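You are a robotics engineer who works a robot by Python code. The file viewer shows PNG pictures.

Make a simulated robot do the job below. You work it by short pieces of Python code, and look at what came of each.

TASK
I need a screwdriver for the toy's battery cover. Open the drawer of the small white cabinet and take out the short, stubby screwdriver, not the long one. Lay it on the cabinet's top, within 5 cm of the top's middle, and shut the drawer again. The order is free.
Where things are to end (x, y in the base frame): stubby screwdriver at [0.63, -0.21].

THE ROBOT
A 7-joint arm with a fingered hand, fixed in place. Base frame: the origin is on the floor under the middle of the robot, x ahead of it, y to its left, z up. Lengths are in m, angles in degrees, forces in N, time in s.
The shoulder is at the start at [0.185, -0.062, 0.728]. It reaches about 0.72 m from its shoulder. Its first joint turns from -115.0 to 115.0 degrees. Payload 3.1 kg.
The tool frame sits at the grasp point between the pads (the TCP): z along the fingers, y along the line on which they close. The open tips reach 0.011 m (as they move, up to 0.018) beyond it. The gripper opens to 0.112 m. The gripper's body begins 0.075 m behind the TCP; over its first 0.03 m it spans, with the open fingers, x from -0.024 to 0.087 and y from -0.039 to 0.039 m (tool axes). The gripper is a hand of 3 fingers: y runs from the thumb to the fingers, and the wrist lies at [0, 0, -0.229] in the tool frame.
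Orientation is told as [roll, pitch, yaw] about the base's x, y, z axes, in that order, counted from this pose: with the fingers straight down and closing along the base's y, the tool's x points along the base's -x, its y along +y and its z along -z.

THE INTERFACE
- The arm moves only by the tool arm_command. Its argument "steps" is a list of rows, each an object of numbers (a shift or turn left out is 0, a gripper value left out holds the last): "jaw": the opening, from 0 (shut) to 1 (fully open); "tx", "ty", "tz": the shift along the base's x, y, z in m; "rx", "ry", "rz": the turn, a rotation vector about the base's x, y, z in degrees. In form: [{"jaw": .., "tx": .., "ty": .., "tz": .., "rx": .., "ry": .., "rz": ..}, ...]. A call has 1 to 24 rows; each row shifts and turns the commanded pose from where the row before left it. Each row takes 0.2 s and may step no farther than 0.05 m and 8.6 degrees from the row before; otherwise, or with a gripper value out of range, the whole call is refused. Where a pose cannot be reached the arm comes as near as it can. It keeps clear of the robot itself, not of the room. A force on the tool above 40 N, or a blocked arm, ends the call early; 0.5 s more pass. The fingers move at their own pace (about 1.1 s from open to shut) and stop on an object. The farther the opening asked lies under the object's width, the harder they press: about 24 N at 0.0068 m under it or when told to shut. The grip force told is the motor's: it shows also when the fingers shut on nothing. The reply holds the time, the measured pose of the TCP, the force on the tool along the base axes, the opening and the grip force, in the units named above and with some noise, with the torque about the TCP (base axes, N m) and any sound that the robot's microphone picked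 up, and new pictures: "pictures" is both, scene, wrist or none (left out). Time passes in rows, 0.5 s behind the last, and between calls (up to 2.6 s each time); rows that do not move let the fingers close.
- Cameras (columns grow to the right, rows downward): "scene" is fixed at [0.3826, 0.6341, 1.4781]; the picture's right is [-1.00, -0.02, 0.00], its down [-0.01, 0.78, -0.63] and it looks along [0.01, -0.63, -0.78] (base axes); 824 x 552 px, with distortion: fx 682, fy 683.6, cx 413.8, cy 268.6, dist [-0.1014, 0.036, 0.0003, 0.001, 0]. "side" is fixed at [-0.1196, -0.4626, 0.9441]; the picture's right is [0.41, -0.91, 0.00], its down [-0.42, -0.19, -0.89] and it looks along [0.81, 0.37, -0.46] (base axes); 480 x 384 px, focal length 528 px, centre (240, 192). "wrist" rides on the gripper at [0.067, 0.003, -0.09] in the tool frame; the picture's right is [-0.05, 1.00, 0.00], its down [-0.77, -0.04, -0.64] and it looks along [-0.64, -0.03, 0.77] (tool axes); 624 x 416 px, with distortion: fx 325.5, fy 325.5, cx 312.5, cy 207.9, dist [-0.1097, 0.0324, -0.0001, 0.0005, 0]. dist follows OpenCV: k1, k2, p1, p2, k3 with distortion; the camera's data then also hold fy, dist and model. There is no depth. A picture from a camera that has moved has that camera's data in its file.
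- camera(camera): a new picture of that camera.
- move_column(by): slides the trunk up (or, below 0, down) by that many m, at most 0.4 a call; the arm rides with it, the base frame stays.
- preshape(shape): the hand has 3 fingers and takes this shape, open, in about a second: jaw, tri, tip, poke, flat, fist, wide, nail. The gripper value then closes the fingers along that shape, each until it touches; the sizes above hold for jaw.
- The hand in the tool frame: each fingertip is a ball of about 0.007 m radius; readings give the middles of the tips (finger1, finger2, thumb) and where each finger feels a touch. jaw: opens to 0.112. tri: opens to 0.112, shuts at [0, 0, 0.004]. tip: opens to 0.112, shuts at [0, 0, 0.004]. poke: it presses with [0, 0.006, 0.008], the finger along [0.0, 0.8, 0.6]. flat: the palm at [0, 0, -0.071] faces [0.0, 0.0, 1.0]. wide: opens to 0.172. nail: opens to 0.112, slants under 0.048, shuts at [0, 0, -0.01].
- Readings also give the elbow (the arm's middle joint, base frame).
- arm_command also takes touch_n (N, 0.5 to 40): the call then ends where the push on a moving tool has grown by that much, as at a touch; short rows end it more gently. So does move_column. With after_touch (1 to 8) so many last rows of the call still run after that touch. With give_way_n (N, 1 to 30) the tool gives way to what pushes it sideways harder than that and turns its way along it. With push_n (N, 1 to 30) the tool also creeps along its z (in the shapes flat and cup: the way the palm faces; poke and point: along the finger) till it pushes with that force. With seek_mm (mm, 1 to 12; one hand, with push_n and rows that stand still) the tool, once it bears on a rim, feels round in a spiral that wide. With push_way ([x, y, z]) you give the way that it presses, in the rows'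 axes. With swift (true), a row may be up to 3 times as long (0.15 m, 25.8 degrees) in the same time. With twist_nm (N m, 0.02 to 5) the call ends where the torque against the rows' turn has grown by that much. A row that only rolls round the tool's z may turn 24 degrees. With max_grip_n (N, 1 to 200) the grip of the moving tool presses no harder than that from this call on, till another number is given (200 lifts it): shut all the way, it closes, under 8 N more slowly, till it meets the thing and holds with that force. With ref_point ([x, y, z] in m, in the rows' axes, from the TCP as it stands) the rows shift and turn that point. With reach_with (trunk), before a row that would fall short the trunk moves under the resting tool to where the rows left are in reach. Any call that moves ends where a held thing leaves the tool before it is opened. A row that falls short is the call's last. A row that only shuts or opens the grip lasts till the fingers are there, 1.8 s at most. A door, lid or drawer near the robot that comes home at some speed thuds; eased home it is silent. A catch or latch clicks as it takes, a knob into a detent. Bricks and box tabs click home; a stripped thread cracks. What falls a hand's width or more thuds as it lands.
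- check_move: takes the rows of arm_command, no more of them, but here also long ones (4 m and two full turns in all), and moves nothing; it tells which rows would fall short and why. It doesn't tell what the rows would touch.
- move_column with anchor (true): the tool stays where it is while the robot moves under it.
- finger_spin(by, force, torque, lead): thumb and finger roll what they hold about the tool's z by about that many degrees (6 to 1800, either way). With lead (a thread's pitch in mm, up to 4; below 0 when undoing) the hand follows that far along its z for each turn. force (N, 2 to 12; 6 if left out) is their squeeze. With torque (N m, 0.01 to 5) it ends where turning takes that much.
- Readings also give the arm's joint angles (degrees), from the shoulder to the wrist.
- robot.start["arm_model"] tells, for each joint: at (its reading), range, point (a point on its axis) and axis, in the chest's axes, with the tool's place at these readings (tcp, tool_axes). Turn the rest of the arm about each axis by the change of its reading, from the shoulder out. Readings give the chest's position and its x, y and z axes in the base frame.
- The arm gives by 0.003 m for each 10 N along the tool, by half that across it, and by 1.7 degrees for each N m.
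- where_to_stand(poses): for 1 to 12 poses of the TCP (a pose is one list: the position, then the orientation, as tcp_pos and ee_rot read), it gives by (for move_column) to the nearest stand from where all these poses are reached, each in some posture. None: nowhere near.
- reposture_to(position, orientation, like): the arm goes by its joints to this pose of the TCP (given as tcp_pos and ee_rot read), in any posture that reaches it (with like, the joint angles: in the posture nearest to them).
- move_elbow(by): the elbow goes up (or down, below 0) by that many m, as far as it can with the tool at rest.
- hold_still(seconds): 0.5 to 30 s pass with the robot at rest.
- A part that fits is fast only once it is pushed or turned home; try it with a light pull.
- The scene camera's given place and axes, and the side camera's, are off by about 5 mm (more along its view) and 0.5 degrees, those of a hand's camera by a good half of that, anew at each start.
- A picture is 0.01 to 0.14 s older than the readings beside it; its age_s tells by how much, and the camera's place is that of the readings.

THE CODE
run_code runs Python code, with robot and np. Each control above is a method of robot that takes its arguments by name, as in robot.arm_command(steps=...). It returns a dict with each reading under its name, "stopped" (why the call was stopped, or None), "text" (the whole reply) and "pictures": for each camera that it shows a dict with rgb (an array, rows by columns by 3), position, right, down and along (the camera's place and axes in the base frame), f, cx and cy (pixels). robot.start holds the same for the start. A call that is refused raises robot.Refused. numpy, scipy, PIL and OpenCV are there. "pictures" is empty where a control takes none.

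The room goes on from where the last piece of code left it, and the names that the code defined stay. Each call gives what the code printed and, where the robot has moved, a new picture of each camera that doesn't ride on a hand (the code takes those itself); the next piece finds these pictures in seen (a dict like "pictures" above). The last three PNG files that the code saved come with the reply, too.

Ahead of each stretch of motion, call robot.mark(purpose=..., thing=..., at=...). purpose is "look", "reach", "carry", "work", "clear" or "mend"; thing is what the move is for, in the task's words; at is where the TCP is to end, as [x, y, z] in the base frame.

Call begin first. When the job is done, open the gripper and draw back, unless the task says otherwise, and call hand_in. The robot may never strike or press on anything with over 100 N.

Request:
begin()

```text
The code runs in /workdir/runs/start0.
t: 0.0
tcp_pos: [0.5057, -0.0228, 0.6458]
ee_rot: [0.0, 0.2, 0.1]
wrist_force: [0.0, 0.4, 0.6]
ft_torque: [-0.02, -0.05, -0.03]
gripper_width: 0.112
gripper_force: 0.0
shape: jaw
fingertips: [[0.0102, 0.0621, 0.0051], [-0.0103, 0.0614, 0.0041], [0.0006, -0.0631, 0.0042]]
joint angles: [26.4, -33.5, 18.9, 101.3, 0.0, 59.8, -82.9]
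elbow: [0.2938, -0.0476, 0.9607]
trunk travel left (down, up): [-0.325, 0.665]
chest position: [0.0011, 0.0002, 0.7481]
chest axes: [[1.0, 0.0002, -0.0015], [-0.0002, 1.0, -0.0005], [0.0015, 0.0005, 1.0]]
at 0 s; pictures: scene, side
```

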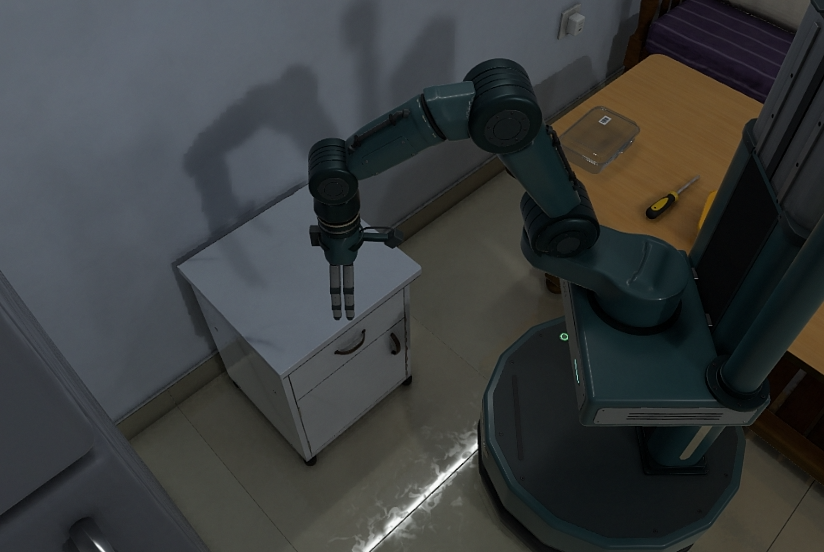

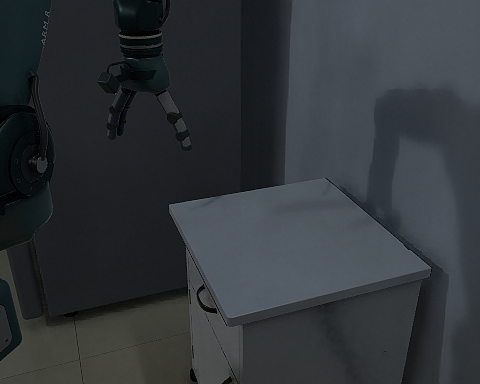

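```python
import cv2
from PIL import Image
print(robot.start.keys())
print(robot.start['text'])
print(robot.start['arm_model'])
for k,v in robot.start['pictures'].items():
    print(k,{a:b for a,b in v.items() if a!='rgb'})
w=robot.camera(camera='wrist')
print(w.keys()); 
print(w['text'])
for k,v in w['pictures'].items():
    print(k,{a:b for a,b in v.items() if a!='rgb'})
def save(im,name,crop=None,s=1,g=1.0):
    im=np.asarray(im)
    if crop: im=im[crop[1]:crop[3],crop[0]:crop[2]]
    im=(255*np.clip(im/255.*g,0,1)**0.8).astype(np.uint8)
    if s!=1: im=cv2.resize(im,None,fx=s,fy=s,interpolation=cv2.INTER_CUBIC)
    Image.fromarray(im).save(name)
save(w['pictures']['wrist']['rgb'],'w.png',s=2)
save(robot.start['pictures']['scene']['rgb'],'sc.png',(160,170,440,480),4,1.5)
save(robot.start['pictures']['side']['rgb'],'si.png',(150,160,450,384),4,1.8)
```

```text
dict_keys(['stopped', 'text', 't', 'tcp_pos', 'ee_rot', 'wrist_force', 'ft_torque', 'gripper_width', 'gripper_force', 'shape', 'fingertips', 'joint angles', 'elbow', 'trunk travel left (down, up)', 'chest position', 'chest axes', 'pictures', 'arm_model'])
t: 0.0
tcp_pos: [0.5057, -0.0228, 0.6458]
ee_rot: [0.0, 0.2, 0.1]
wrist_force: [0.0, 0.4, 0.6]
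ft_torque: [-0.02, -0.05, -0.03]
gripper_width: 0.112
gripper_force: 0.0
shape: jaw
fingertips: [[0.0102, 0.0621, 0.0051], [-0.0103, 0.0614, 0.0041], [0.0006, -0.0631, 0.0042]]
joint angles: [26.4, -33.5, 18.9, 101.3, 0.0, 59.8, -82.9]
elbow: [0.2938, -0.0476, 0.9607]
trunk travel left (down, up): [-0.325, 0.665]
chest position: [0.0011, 0.0002, 0.7481]
chest axes: [[1.0, 0.0002, -0.0015], [-0.0002, 1.0, -0.0005], [0.0015, 0.0005, 1.0]]
{'at': [26.36, -33.49, 18.95, 101.27, -0.01, 59.76, -82.88], 'range': [[-112.0, 112.0], [-135.0, 135.0], [-18.0, 155.0], [2.0, 147.0], [-164.0, 164.0], [-115.0, 115.0], [-172.0, 172.0]], 'point': [[0.059, -0.0003, -0.0998], [0.1843, -0.0625, -0.0196], [0.1843, -0.0626, 0.0004], [0.2912, -0.0492, 0.2124], [0.3703, -0.0394, 0.2048], [0.5028, -0.0227, 0.1273], [0.503, -0.0227, 0.0573]], 'axis': [[0.0015, 0.0005, -1.0], [0.0015, 0.0005, -1.0], [-0.1241, 0.9923, 0.0003], [-0.1241, 0.9923, 0.0003], [0.8582, 0.1075, -0.5019], [-0.1242, 0.9923, 0.0002], [0.002, 0.0004, -1.0]], 'slides': [False, False, False, False, False, False, False], 'tcp': [0.5033, -0.0226, -0.1014], 'tool_axes': [[-1.0, -0.0003, -0.002], [-0.0003, 1.0, 0.0004], [0.002, 0.0004, -1.0]]}
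scene {'position': array([0.3826, 0.6341, 1.4781]), 'right': array([-0.9999, -0.0163,  0.    ]), 'down': array([-0.0127,  0.7776, -0.6287]), 'along': array([ 0.0103, -0.6286, -0.7777]), 'f': 682.0, 'cx': 413.8, 'cy': 268.6, 'fy': 683.6, 'dist': array([-0.1014,  0.036 ,  0.0003,  0.001 ,  0.    ]), 'model': 'radial', 'age_s': 0.105}
wrist {'position': array([ 0.4388, -0.0198,  0.7353]), 'right': array([ 4.600e-02,  9.989e-01, -4.000e-04]), 'down': array([ 0.7706, -0.0352,  0.6365]), 'along': array([ 0.6358, -0.0296, -0.7714]), 'f': 325.5, 'cx': 312.5, 'cy': 207.9, 'fy': 325.5, 'dist': array([-1.097e-01,  3.240e-02, -1.000e-04,  5.000e-04,  0.000e+00]), 'model': 'radial', 'age_s': 0.04}
side {'position': array([-0.1196, -0.4626,  0.9441]), 'right': array([ 0.4143, -0.9101,  0.    ]), 'down': array([-0.4208, -0.1916, -0.8867]), 'along': array([ 0.807 ,  0.3674, -0.4623]), 'f': 527.5, 'cx': 240.0, 'cy': 192.0, 'age_s': 0.113}
dict_keys(['stopped', 'text', 'taken', 'pictures'])
taken
wrist {'position': array([ 0.4388, -0.0198,  0.7353]), 'right': array([ 4.600e-02,  9.989e-01, -4.000e-04]), 'down': array([ 0.7706, -0.0352,  0.6365]), 'along': array([ 0.6358, -0.0296, -0.7714]), 'f': 325.5, 'cx': 312.5, 'cy': 207.9, 'fy': 325.5, 'dist': array([-1.097e-01,  3.240e-02, -1.000e-04,  5.000e-04,  0.000e+00]), 'model': 'radial', 'age_s': 0.04}
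at 0 s; pictures: w.png, sc.png, si.png
```

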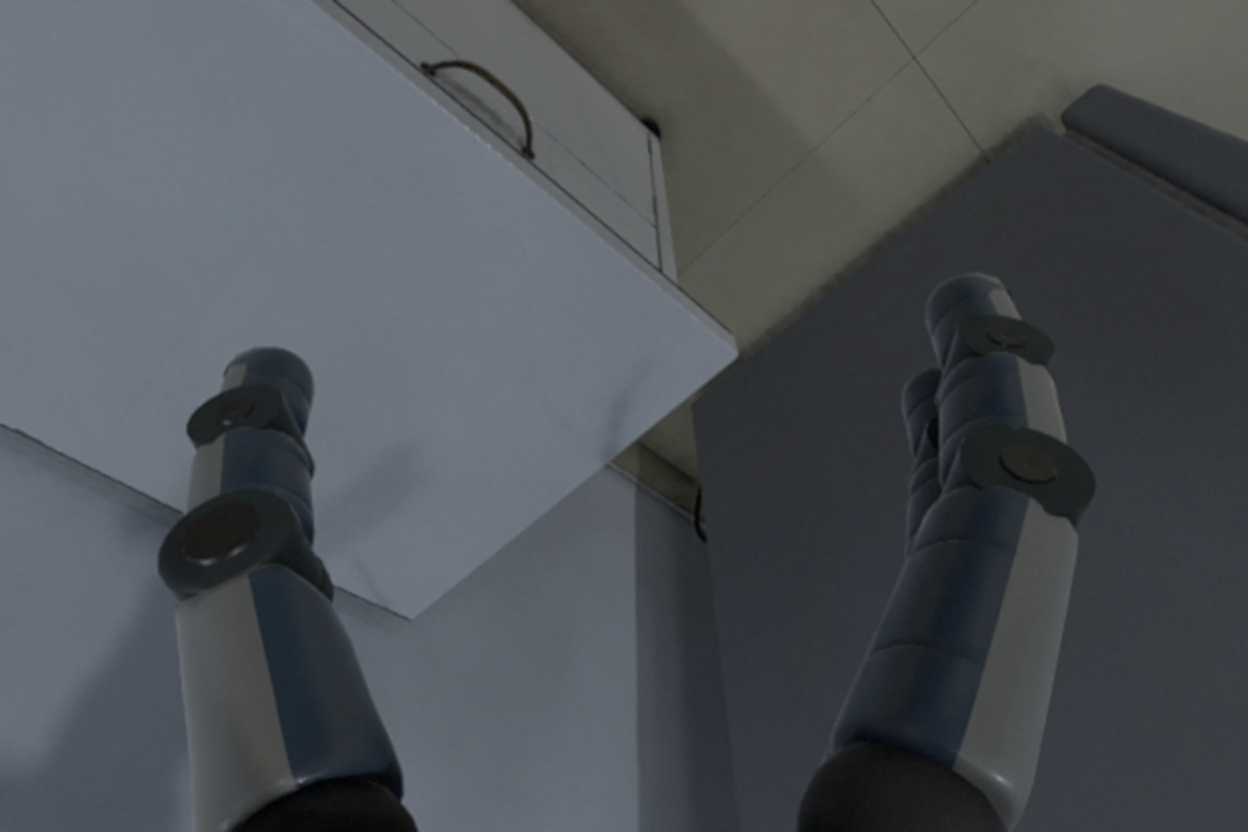

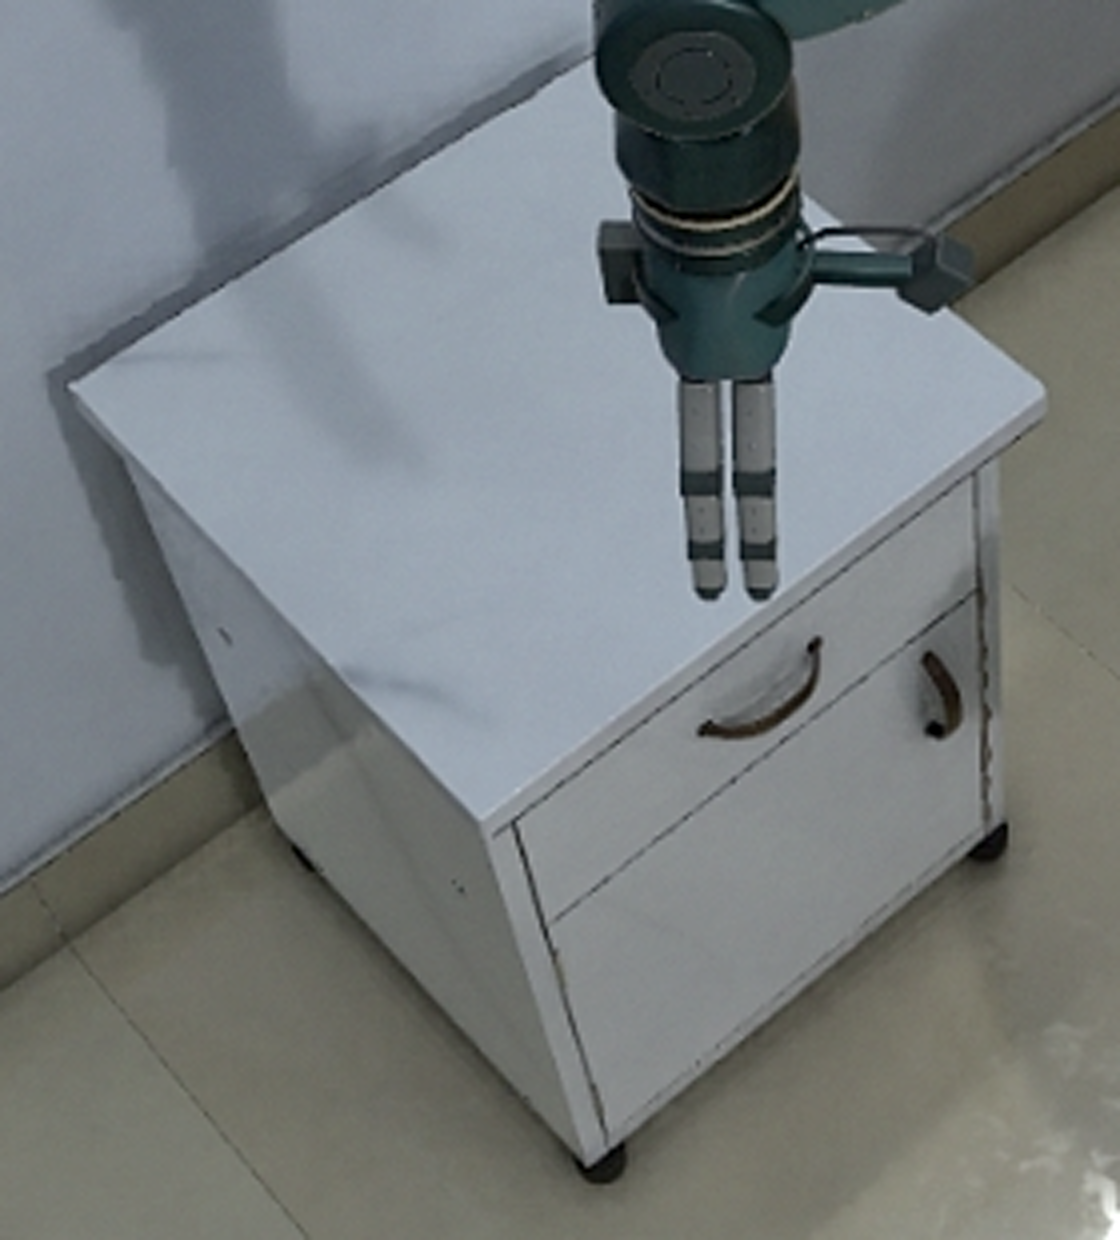

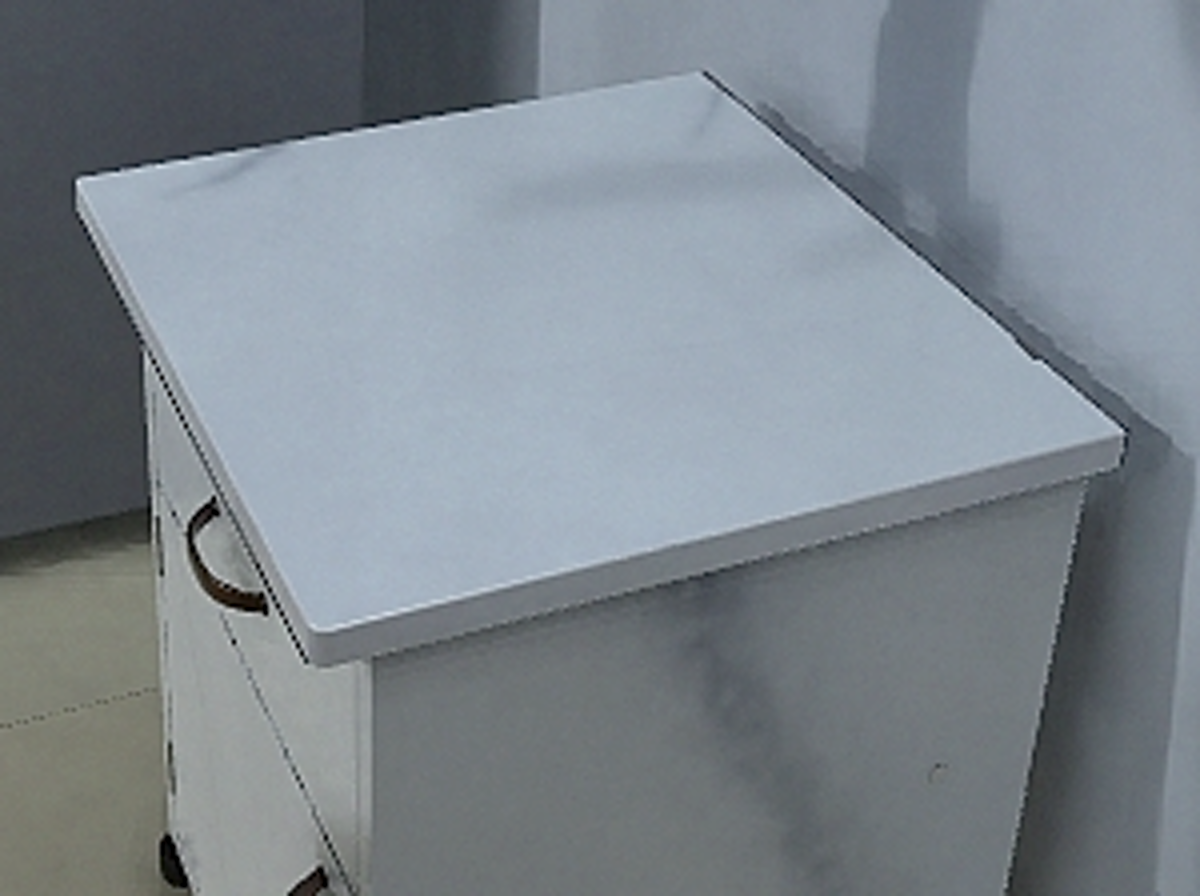

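```python
from scipy.spatial.transform import Rotation as Rot
np.set_printoptions(precision=4,suppress=True)
def K(c): return np.array([[c['f'],0,c['cx']],[0,c.get('fy',c['f']),c['cy']],[0,0,1.]])
def D(c): return np.array(c.get('dist',np.zeros(5)),float)
def RC(c): return np.array([c['right'],c['down'],c['along']]).T
def ray(c,uv):
    p=cv2.undistortPointsIter(np.array([[uv]],float),K(c),D(c),None,None,(3,100,1e-9))[0,0]
    d=RC(c)@np.array([p[0],p[1],1]); return np.array(c['position']),d/np.linalg.norm(d)
def proj(c,P):
    P=np.atleast_2d(P); q=(P-c['position'])@RC(c)
    return cv2.projectPoints(q,np.zeros(3),np.zeros(3),K(c),D(c))[0][:,0]
def tri(*obs):
    A=np.zeros((3,3));b=np.zeros(3);rs=[ray(c,uv) for c,uv in obs]
    for o,d in rs:
        M=np.eye(3)-np.outer(d,d);A+=M;b+=M@o
    P=np.linalg.solve(A,b)
    return P,[round(np.linalg.norm(np.cross(P-o,d)),4) for o,d in rs]
def onz(c,uv,z):
    o,d=ray(c,uv);return o+d*(z-o[2])/d[2]
def px(x,y,x0=0,y0=0,s=1): return (x0+(x+.5)/s-.5,y0+(y+.5)/s-.5)
SC=robot.start['pictures']['scene'];SI=robot.start['pictures']['side'];W0=w['pictures']['wrist']
sc=lambda x,y:(SC,px(x,y,160,170,4)); si=lambda x,y:(SI,px(x,y,150,160,4)); wr=lambda x,y:(W0,px(x,y,0,0,2))
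A=tri(sc(483,820),si(78,180),wr(738,352));print('A',A)
B=tri(sc(1047,390),si(318,634));print('B',B)
C=tri(sc(70,385),si(703,70),wr(412,619));print('C',C)
print('HL',tri(sc(705,730),wr(530,155)),tri(sc(705,730),wr(530,155),si(215,500)))
print('HR',tri(sc(817,642),wr(425,68),si(265,603)))
z=np.mean([A[0][2],B[0][2],C[0][2]])
print(z,onz(*si(1125,432),z))
print('foot',onz(*sc(603,1180),0),onz(*sc(990,858),0))
save(SC['rgb'],'sc.png',(320,315,380,365),16,1.8)
save(SI['rgb'],'si.png',(180,270,240,330),14,2)
save(W0['rgb'],'w.png',(190,10,290,100),10,1.6)
```

```text
A (array([0.6311, 0.0336, 0.4484]), [np.float64(0.0092), np.float64(0.0058), np.float64(0.0038)])
B (array([ 0.3865, -0.2095,  0.4472]), [np.float64(0.007), np.float64(0.007)])
C (array([ 0.8691, -0.206 ,  0.4504]), [np.float64(0.0088), np.float64(0.0066), np.float64(0.0023)])
HL (array([ 0.5544, -0.0817,  0.3325]), [np.float64(0.0068), np.float64(0.0068)]) (array([ 0.5537, -0.0783,  0.3464]), [np.float64(0.0103), np.float64(0.0046), np.float64(0.0059)])
HR (array([ 0.5018, -0.1306,  0.3454]), [np.float64(0.0096), np.float64(0.0047), np.float64(0.0051)])
0.4486400519585138 [ 0.6341 -0.4537  0.4486]
foot [0.629 0.017 0.   ] [ 0.4127 -0.1961  0.    ]
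at 0 s; pictures: sc.png, si.png, w.png
```

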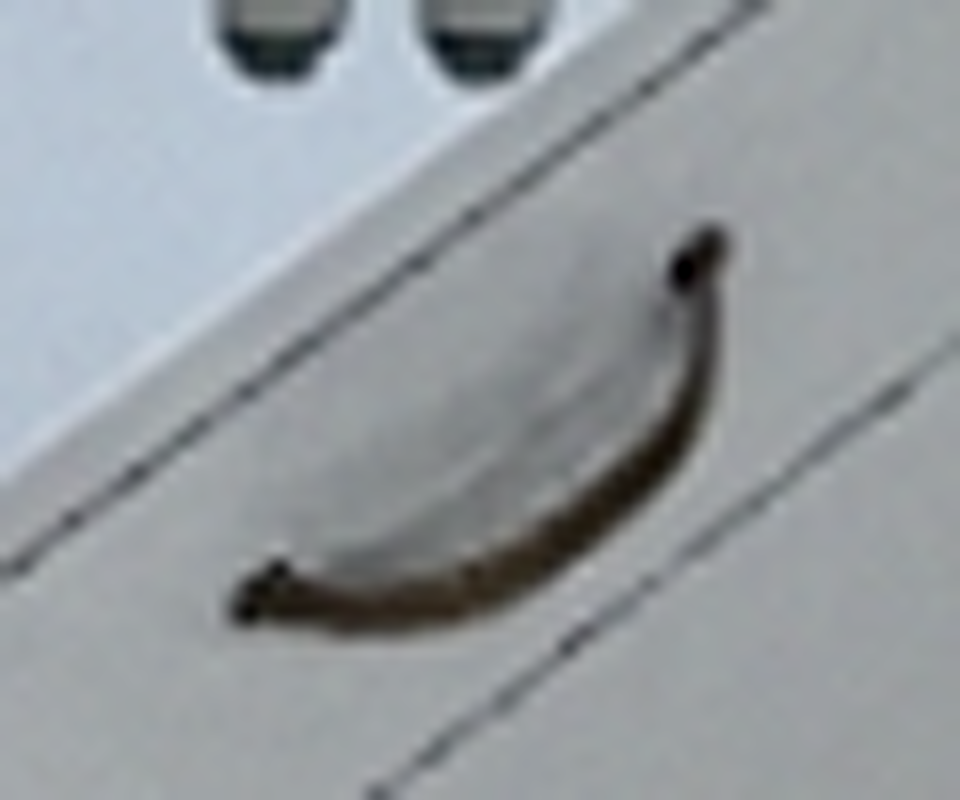

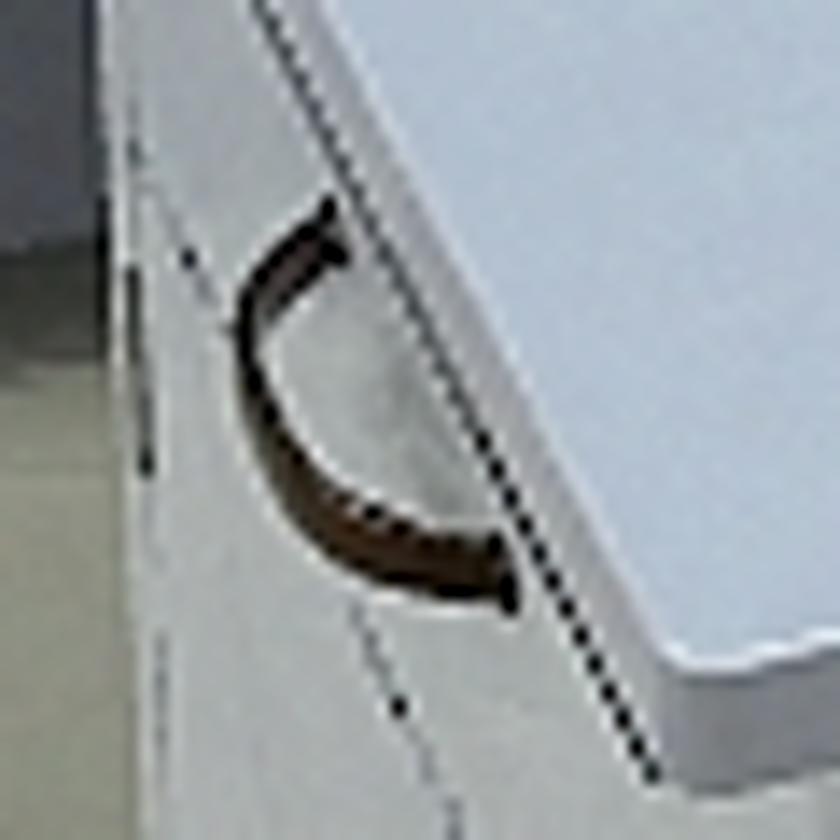

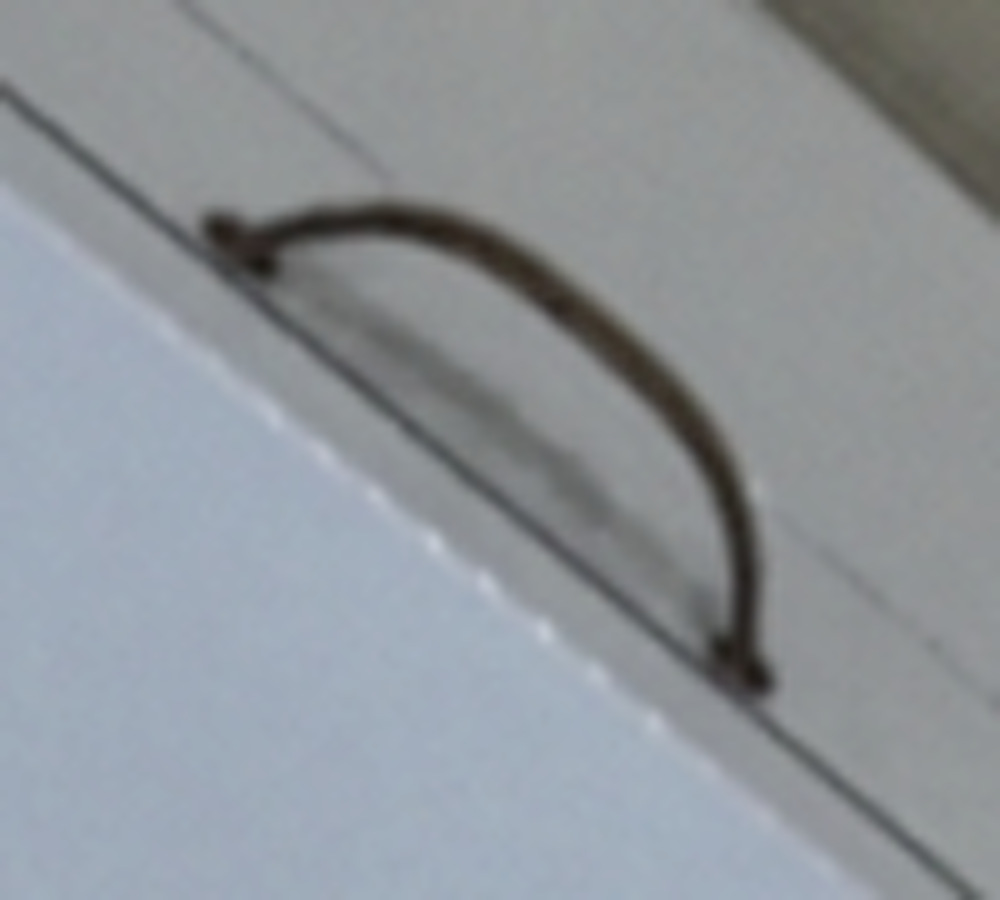

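```python
def Rof(rpy): return Rot.from_euler('xyz',rpy,degrees=True).as_matrix()@np.diag([-1,1,-1.])
def tips(r): return np.array(r['tcp_pos'])+np.array(r['fingertips'])@Rof(r['ee_rot']).T
T0=tips(robot.start);print(T0)
print(proj(SC,T0),proj(SI,T0),proj(W0,T0))
def avg(cam,n=6):
    ps=[robot.camera(camera=cam)['pictures'][cam] for i in range(n)]
    c=dict(ps[-1]);c['rgb']=np.mean([p['rgb'] for p in ps],0);return c
SC=avg('scene');SI=avg('side');W0=avg('wrist')
save(SI['rgb'],'si.png',(95,90,205,165),10,2.5)
save(SC['rgb'],'sc.png',(270,255,430,415),7,1.8)
save(W0['rgb'],'w.png',(150,0,390,200),5,1.5)
```

```text
[[ 0.4954  0.0393  0.6407]
 [ 0.5159  0.0386  0.6417]
 [ 0.5052 -0.0859  0.6416]]
[[345.4244 310.1611]
 [331.8619 309.2418]
 [345.448  246.6435]] [[110.214  136.772 ]
 [118.4122 131.9418]
 [183.3833 146.9225]] [[493.3128 153.1435]
 [476.7447 201.9026]
 [141.9157 191.2232]]
at 0 s; pictures: si.png, sc.png, w.png
```

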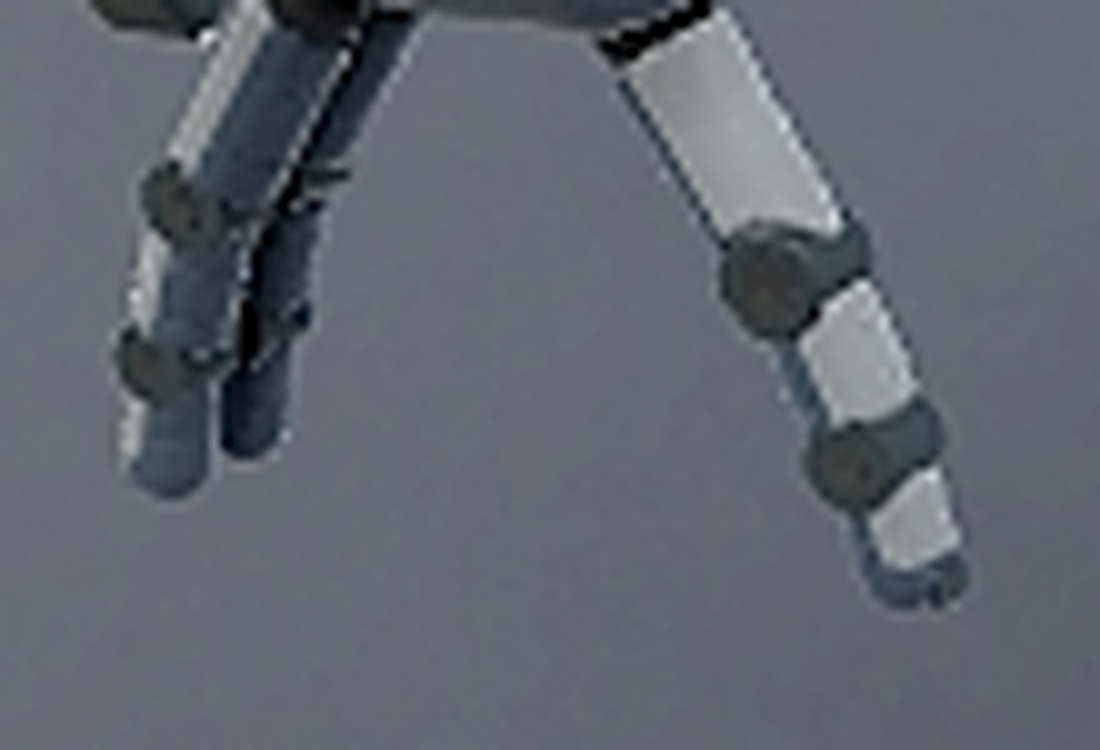

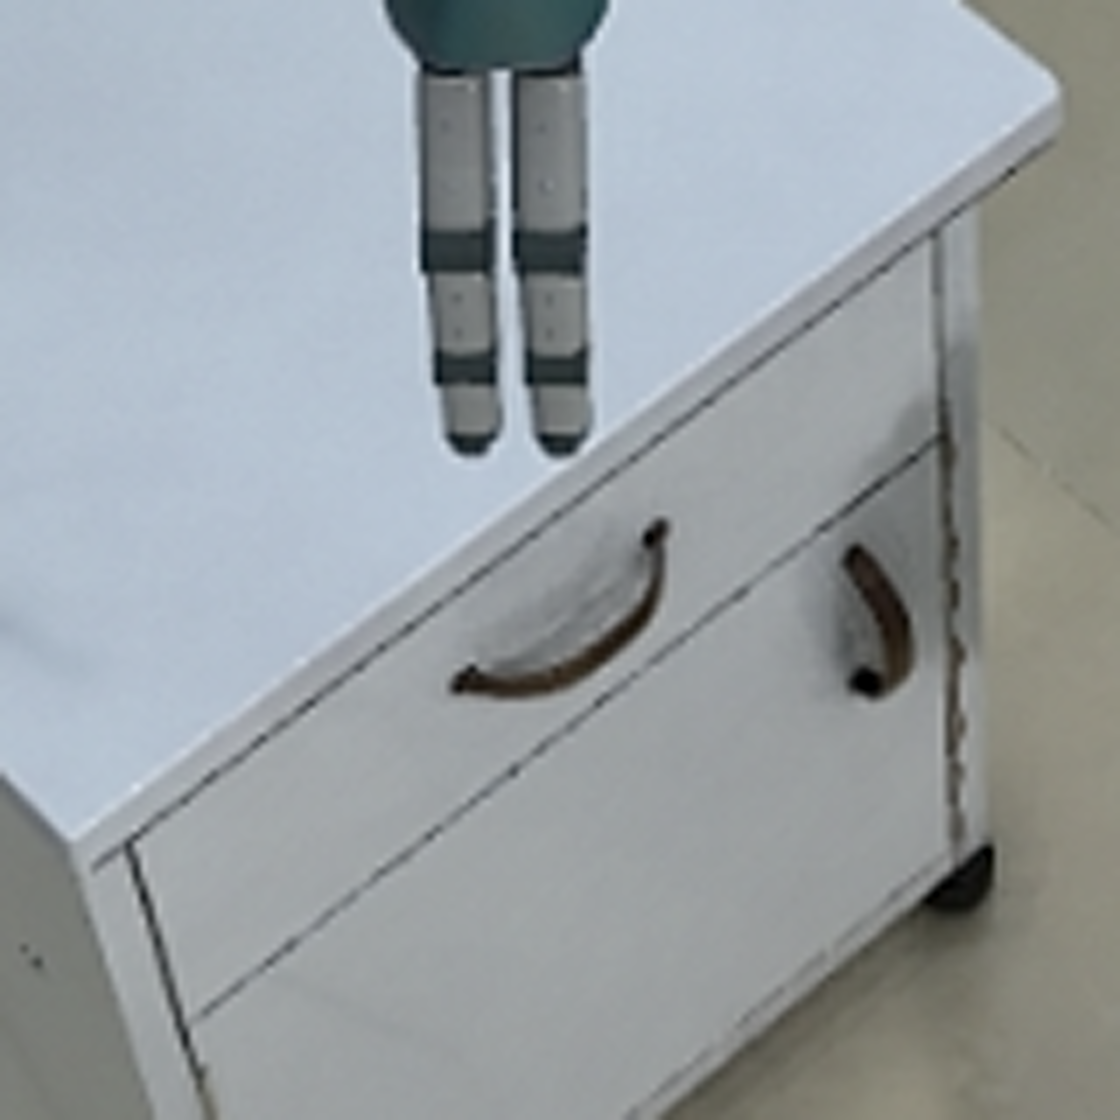

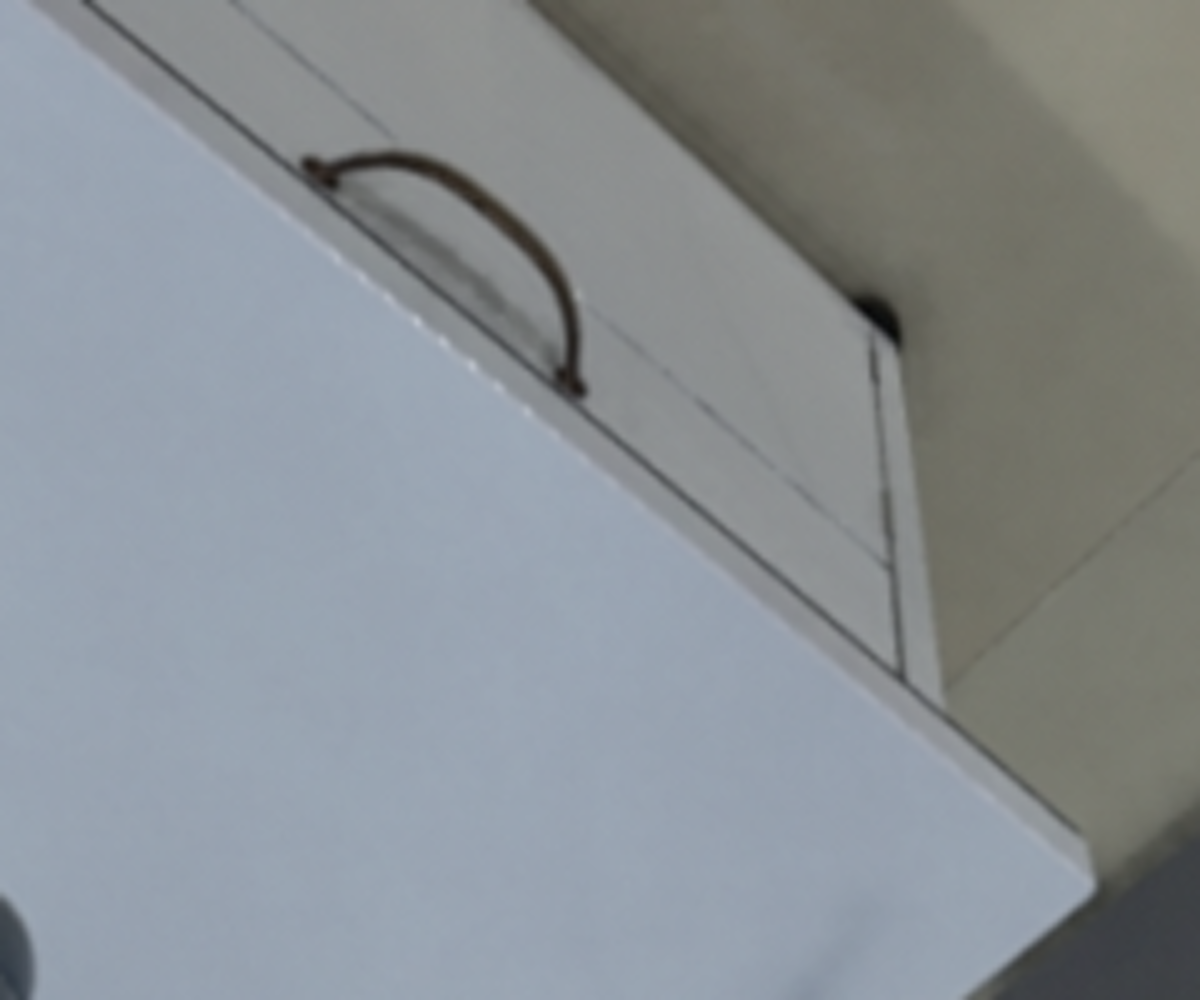

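```python
from scipy.optimize import least_squares
def adj(c,d):
    c2=dict(c);R=Rot.from_rotvec(d[3:6]).as_matrix()
    c2['position']=np.array(c['position'])+RC(c)@d[:3]
    M=RC(c)@R
    c2['right'],c2['down'],c2['along']=M.T
    return c2
obs=[('sc','A',px(76,838,270,255,7)),('sc','B',px(1066,88,270,255,7)),('sc','HL',px(466,681,270,255,7)),('sc','HR',px(656,532,270,255,7)),
('sc','DL',px(190,1025,270,255,7)),('sc','DR',px(942,435,270,255,7)),('sc','f1',px(558,425,270,255,7)),('sc','f2',px(470,425,270,255,7)),
('sc','C',px(68,385,160,170,4)),('sc','EL',px(607,1140,160,170,4)),('sc','ER',px(957,850,270,255,7)),
('si','f1',px(170,460,95,90,10)),('si','f2',px(253,425,95,90,10)),('si','th',px(915,565,95,90,10)),
('si','HL',px(335,235,180,270,14)),('si','HR',px(505,572,180,270,14)),('si','B',px(675,676,180,270,14)),
('si','A',px(75,179,150,160,4)),('si','C',px(703,70,150,160,4)),('si','D',px(1127,432,150,160,4)),
('w','HL',px(570,383,150,0,5)),('w','HR',px(320,172,150,0,5)),('w','A',px(1098,886,150,0,5)),('w','DL',px(890,570,150,0,5)),('w','EL',px(872,335,150,0,5)),('w','C',px(412,620,0,0,2))]
def model(p):
    cx,cy,yaw,hw,hd,zt,nf,hh,zh,dw,zd,ze=p
    u=np.array([np.cos(yaw),np.sin(yaw),0]);n=np.array([-np.sin(yaw),np.cos(yaw),0]);c=np.array([cx,cy,0]);Z=np.array([0,0,1.])
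    f=lambda a,b,z:c+a*u+b*n+z*Z
    return dict(A=f(hw,hd,zt),B=f(-hw,hd,zt),C=f(hw,-hd,zt),D=f(-hw,-hd,zt),HL=f(hh,nf+.002,zh),HR=f(-hh,nf+.002,zh),DL=f(dw,nf,zd),DR=f(-dw,nf,zd),EL=f(dw,nf,ze),ER=f(-dw,nf,ze),f1=T0[0],f2=T0[1],th=T0[2])
def res(x):
    m=model(x[:12]);cs=dict(sc=adj(SC,x[12:18]),si=adj(SI,x[18:24]),w=adj(W0,x[24:30]))
    r=[(proj(cs[c],m[k])[0]-uv)/(1.0 if k in('f1','f2','th') else .6) for c,k,uv in obs]
    s=np.array([.004,.004,.007,.007,.007,.007])
    return np.concatenate(r+[x[12:18]/s,x[18:24]/s,x[24:30]/(s*.55)])
x0=np.r_[.63,-.21,.785,.17,.17,.449,.155,.04,.37,.14,.32,.04,np.zeros(18)]
s=least_squares(res,x0);X=s.x
sd=np.sqrt(np.diag(np.linalg.inv(s.jac.T@s.jac)))
for nme,a,b in zip('cx cy yaw hw hd zt nf hh zh dw zd ze'.split(),X,sd):print(nme,round(a,4),round(b,4))
print(X[12:].reshape(3,6));print(s.fun.round(1))
print(model(X[:12]))
```

```text
cx 0.6309 0.0016
cy -0.2096 0.0016
yaw 0.7863 0.0032
hw 0.1725 0.001
hd 0.1706 0.001
zt 0.4522 0.0017
nf 0.1435 0.001
hh 0.0354 0.0004
zh 0.3484 0.0022
dw 0.1461 0.0009
zd 0.2842 0.0028
ze 0.0366 0.0046
[[-0.0012 -0.0013  0.0014  0.0063 -0.0049  0.002 ]
 [-0.0022 -0.0009  0.0009 -0.0017 -0.0001 -0.0034]
 [ 0.0015  0.0002 -0.0042  0.0007 -0.0002 -0.0009]]
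[-0.5  0.4  0.1  0.1  1.  -0.8  1.  -0.2 -0.9  1.  -0.4  0.2  0.3  0.2
 -0.7 -0.7  0.3 -0.   0.8 -0.5 -1.2 -0.   0.1  0.4 -0.  -0.9 -1.1  0.3
 -0.   0.   0.   0.3  0.2 -0.1  0.3 -0.2  0.4  0.5 -0.2 -0.5  0.2 -0.4
 -0.4  0.1  0.4 -0.   0.6  0.8 -0.7 -0.4 -0.1 -0.1 -0.3 -0.3  0.2  0.9
 -0.7  0.3 -0.5 -0.2  0.1 -0.2 -0.  -0.5  0.7  0.1 -1.1  0.2 -0.1 -0.2]
{'A': array([0.6321, 0.033 , 0.4522]), 'B': array([ 0.3883, -0.2112,  0.4522]), 'C': array([ 0.8736, -0.208 ,  0.4522]), 'D': array([ 0.6298, -0.4522,  0.4522]), 'HL': array([ 0.553 , -0.0817,  0.3484]), 'HR': array([ 0.503 , -0.1319,  0.3484]), 'DL': array([ 0.6326, -0.0048,  0.2842]), 'DR': array([ 0.4262, -0.2116,  0.2842]), 'EL': array([ 0.6326, -0.0048,  0.0366]), 'ER': array([ 0.4262, -0.2116,  0.0366]), 'f1': array([0.4954, 0.0393, 0.6407]), 'f2': array([0.5159, 0.0386, 0.6417]), 'th': array([ 0.5052, -0.0859,  0.6416])}
at 0 s; pictures: none, as the robot has not moved
```

```python
dSC,dSI,dW=X[12:18],X[18:24],X[24:30]
SCa,SIa,W0a=adj(SC,dSC),adj(SI,dSI),adj(W0,dW)
yaw=X[2];U=np.array([np.cos(yaw),np.sin(yaw),0]);N=np.array([-np.sin(yaw),np.cos(yaw),0]);Z=np.array([0,0,1.]);C0=np.array([X[0],X[1],0])
cab=lambda a,b,z:C0+a*U+b*N+z*Z
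loc=lambda P:np.array([(P-C0)@U,(P-C0)@N,P[2]])
for p in [(240,250),(300,225),(380,220),(480,248),(570,310),(660,390),(720,480),(745,570),(740,660),(590,290),(550,325)]:
    print('w',loc(onz(W0a,px(*p,190,10,10),.3484)))
for p in [(260,598),(380,610),(480,590),(570,530),(660,455),(700,380),(700,265),(590,555),(555,505)]:
    print('sc',loc(onz(SCa,px(*p,320,315,16),.3484)))
for p in [(280,275),(247,335),(265,420),(320,520),(400,565),(500,572)]:
    print('si',loc(onz(SIa,px(*p,180,270,14),.3484)))
# robot base outline, chest
for p in [(480,400),(505,350),(540,323),(480,450),(500,490)]:
    print([onz(SCa,p,z) for z in (.15,.2,.25,.3)])
print(tri((SCa,px(1060,135,270,255,7)),(SIa,px(675,790,180,270,14))))
```

```text
w [-0.035   0.1452  0.3484]
w [-0.0313  0.1518  0.3484]
w [-0.0248  0.158   0.3484]
w [-0.0147  0.1629  0.3484]
w [-0.0033  0.1642  0.3484]
w [0.0095 0.164  0.3484]
w [0.0206 0.1606 0.3484]
w [0.029  0.1544 0.3484]
w [0.035  0.1457 0.3484]
w [-0.0029  0.1674  0.3484]
w [-0.0041  0.1614  0.3484]
sc [0.0375 0.145  0.3484]
sc [0.0281 0.1565 0.3484]
sc [0.0174 0.1629 0.3484]
sc [0.0038 0.164  0.3484]
sc [-0.0113  0.1635  0.3484]
sc [-0.0221  0.1586  0.3484]
sc [-0.0335  0.1458  0.3484]
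sc [0.0044 0.1684 0.3484]
sc [0.0028 0.16   0.3484]
si [0.0301 0.1545 0.3484]
si [0.0198 0.1619 0.3484]
si [0.0029 0.1645 0.3484]
si [-0.0177  0.1636  0.3484]
si [-0.0291  0.1569  0.3484]
si [-0.0346  0.1459  0.3484]
[array([ 0.2592, -0.0873,  0.15  ]), array([ 0.2639, -0.0602,  0.2   ]), array([ 0.2686, -0.0331,  0.25  ]), array([ 0.2733, -0.006 ,  0.3   ])]
[array([ 0.1964, -0.2166,  0.15  ]), array([ 0.2034, -0.1847,  0.2   ]), array([ 0.2105, -0.1527,  0.25  ]), array([ 0.2176, -0.1207,  0.3   ])]
[array([ 0.1084, -0.2928,  0.15  ]), array([ 0.1188, -0.258 ,  0.2   ]), array([ 0.1292, -0.2232,  0.25  ]), array([ 0.1395, -0.1883,  0.3   ])]
[array([0.2639, 0.0295, 0.15  ]), array([0.2684, 0.0522, 0.2   ]), array([0.2729, 0.0749, 0.25  ]), array([0.2774, 0.0976, 0.3   ])]
[array([0.2271, 0.1154, 0.15  ]), array([0.233 , 0.1348, 0.2   ]), array([0.2389, 0.1543, 0.25  ]), array([0.2448, 0.1738, 0.3   ])]
(array([ 0.3905, -0.2093,  0.4345]), [np.float64(0.0006), np.float64(0.0006)])
at 0 s; pictures: none, as the robot has not moved
```

```python
def rpy(R): return Rot.from_matrix(R@np.diag([-1,1,-1.])).as_euler('xyz',degrees=True)
def Rh(p):
    p=np.radians(p);z=-N*np.cos(p)-Z*np.sin(p);y=N*np.sin(p)-Z*np.cos(p);return np.array([np.cross(y,z),y,z]).T
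last=robot.start
def cur(): return np.array(last['tcp_pos']),Rof(last['ee_rot'])
def rows_from(poses,p0,R0):
    rows=[]
    for p,R,j in poses:
        d=p-p0;rv=Rot.from_matrix(R@R0.T).as_rotvec(degrees=True)
        r=dict(tx=d[0],ty=d[1],tz=d[2],rx=rv[0],ry=rv[1],rz=rv[2])
        r={k:float(v) for k,v in r.items()}
        if j is not None:r['jaw']=float(j)
        rows.append(r);p0,R0=p,R
    return rows
def bez(P,t):
    P=[np.array(p,float) for p in P]
    while len(P)>1:P=[a*(1-t)+b*t for a,b in zip(P,P[1:])]
    return P[0]
def slerp(R0,R1,t): return Rot.from_rotvec(Rot.from_matrix(R1@R0.T).as_rotvec()*t).as_matrix()@R0
def ease(n,a=0.25):
    t=(np.arange(n)+.5)/n;v=np.minimum(1,np.minimum(t,1-t)/a);s=np.cumsum(v);return s/s[-1]
def curve(P,R0,R1,n,jaw=None,rs=(0,1)):
    out=[]
    for t in ease(n):
        q=np.clip((t-rs[0])/(rs[1]-rs[0]),0,1)
        out.append((bez(P,t),slerp(R0,R1,q),jaw(t) if callable(jaw) else jaw))
    return out
def mx(rows): return max(np.linalg.norm([r['tx'],r['ty'],r['tz']]) for r in rows),max(np.linalg.norm([r['rx'],r['ry'],r['rz']]) for r in rows)
BAR=cab(0,.1642,.3484)
p0,R0=cur()
for p in (15,25,35):
    R=Rh(p);pre=BAR-0.05*R[:,2]
    poses=curve([p0,cab(.03,.26,.56),BAR-0.13*R[:,2],pre],R0,R,14)+[(BAR,R,None)]+[(BAR+N*d,R,None) for d in (.05,.1,.15,.18,.2,.22,.25)]
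    rows=rows_from(poses,p0,R0)
    print(p,rpy(R),mx(rows[:14]));print(robot.check_move(steps=rows)['text'])
```

```text
15 [-75.       0.      45.0494] (np.float64(0.03485562809807732), np.float64(8.113881461399588))
every row is in reach
fingertips at the last pose, as now bent (base frame): [[0.322, 0.084, 0.287], [0.336, 0.098, 0.287], [0.351, 0.069, 0.408]]
25 [-65.       0.      45.0494] (np.float64(0.032495668515893486), np.float64(7.346821868509842))
every row is in reach
fingertips at the last pose, as now bent (base frame): [[0.314, 0.092, 0.29], [0.328, 0.106, 0.29], [0.358, 0.062, 0.403]]
35 [-55.       0.      45.0494] (np.float64(0.030274474312171406), np.float64(6.6182294153625945))
every row is in reach
fingertips at the last pose, as now bent (base frame): [[0.307, 0.099, 0.294], [0.321, 0.113, 0.294], [0.364, 0.056, 0.397]]
at 0 s; pictures: scene, side
```

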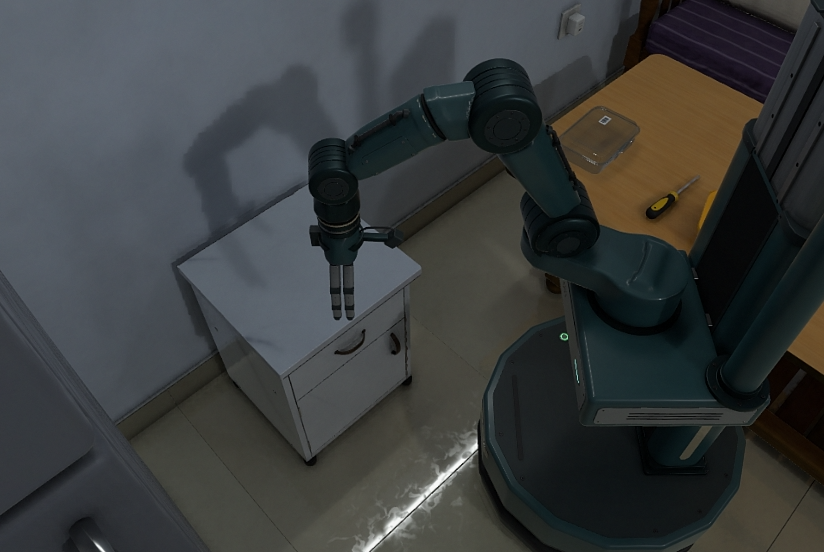

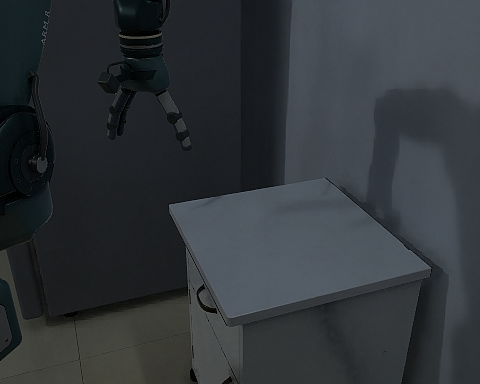

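```python
def go(poses,**kw):
    global last
    p0,R0=cur();rows=rows_from(poses,p0,R0)
    last=robot.arm_command(steps=rows,**kw);print(last['text']);print('cab',loc(np.array(last['tcp_pos'])));return last
RH=Rh(25);pre=BAR-0.04*RH[:,2]
p0,R0=cur()
poses=curve([p0,cab(.03,.255,.56),BAR-0.125*RH[:,2],pre],R0,RH,14,jaw=lambda t:1-0.72*min(1,t/0.6))
robot.mark(purpose='reach',thing='drawer handle of the small white cabinet',at=[float(v) for v in BAR])
r=go(poses)
W1=avg('wrist',4);W1a=adj(W1,dW)
def draw(c,pts,name,crop=None,s=2,g=1.5):
    im=np.asarray(c['rgb']);x0=y0=0
    if crop: im=im[crop[1]:crop[3],crop[0]:crop[2]];x0,y0=crop[:2]
    im=(255*np.clip(im/255.*g,0,1)**0.8).astype(np.uint8);im=cv2.resize(im,None,fx=s,fy=s,interpolation=cv2.INTER_CUBIC)
    if len(pts):
      for q in proj(c,np.array(pts)):
        cv2.circle(im,(int((q[0]-x0+.5)*s),int((q[1]-y0+.5)*s)),3,(255,0,0),-1)
    Image.fromarray(im).save(name)
bow=[cab(a,b,.3484) for a,b in [(-.035,.1455),(-.025,.158),(-.015,.163),(0,.1645),(.015,.163),(.025,.158),(.035,.1455)]]
draw(W1a,bow+list(tips(r)),'w.png')
print([loc(t) for t in tips(r)])
s1=avg('side',4);draw(adj(s1,dSI),bow+list(tips(r)),'si.png',(110,230,260,350),7,2)
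```

```text
t: 3.2
tcp_pos: [0.4893, -0.0679, 0.3642]
ee_rot: [-65.3, 0.0, 45.1]
wrist_force: [-0.7, 0.1, -0.1]
ft_torque: [0.0, 0.01, -0.02]
gripper_width: 0.0321
gripper_force: 0.1
shape: jaw
fingertips: [[0.0099, 0.0226, 0.0032], [-0.01, 0.0225, 0.0042], [-0.0007, -0.0232, 0.0033]]
joint angles: [27.5, -69.9, 95.9, 96.9, -98.5, 66.5, 14.2]
elbow: [0.3543, 0.0913, 0.6906]
joints allow a turn about the tool's z of: [200.0, -190.0]
trunk travel left (down, up): [-0.325, 0.665]
chest position: [0.0011, 0.0006, 0.7481]
chest axes: [[1.0, 0.0, -0.0014], [0.0, 1.0, -0.0011], [0.0014, 0.0011, 1.0]]
cab [0.0002 0.2003 0.3642]
[array([-0.0097,  0.2069,  0.3423]), array([0.0102, 0.2059, 0.342 ]), array([0.0009, 0.1876, 0.3839])]
at 3 s; pictures: scene, side, w.png, si.png
```

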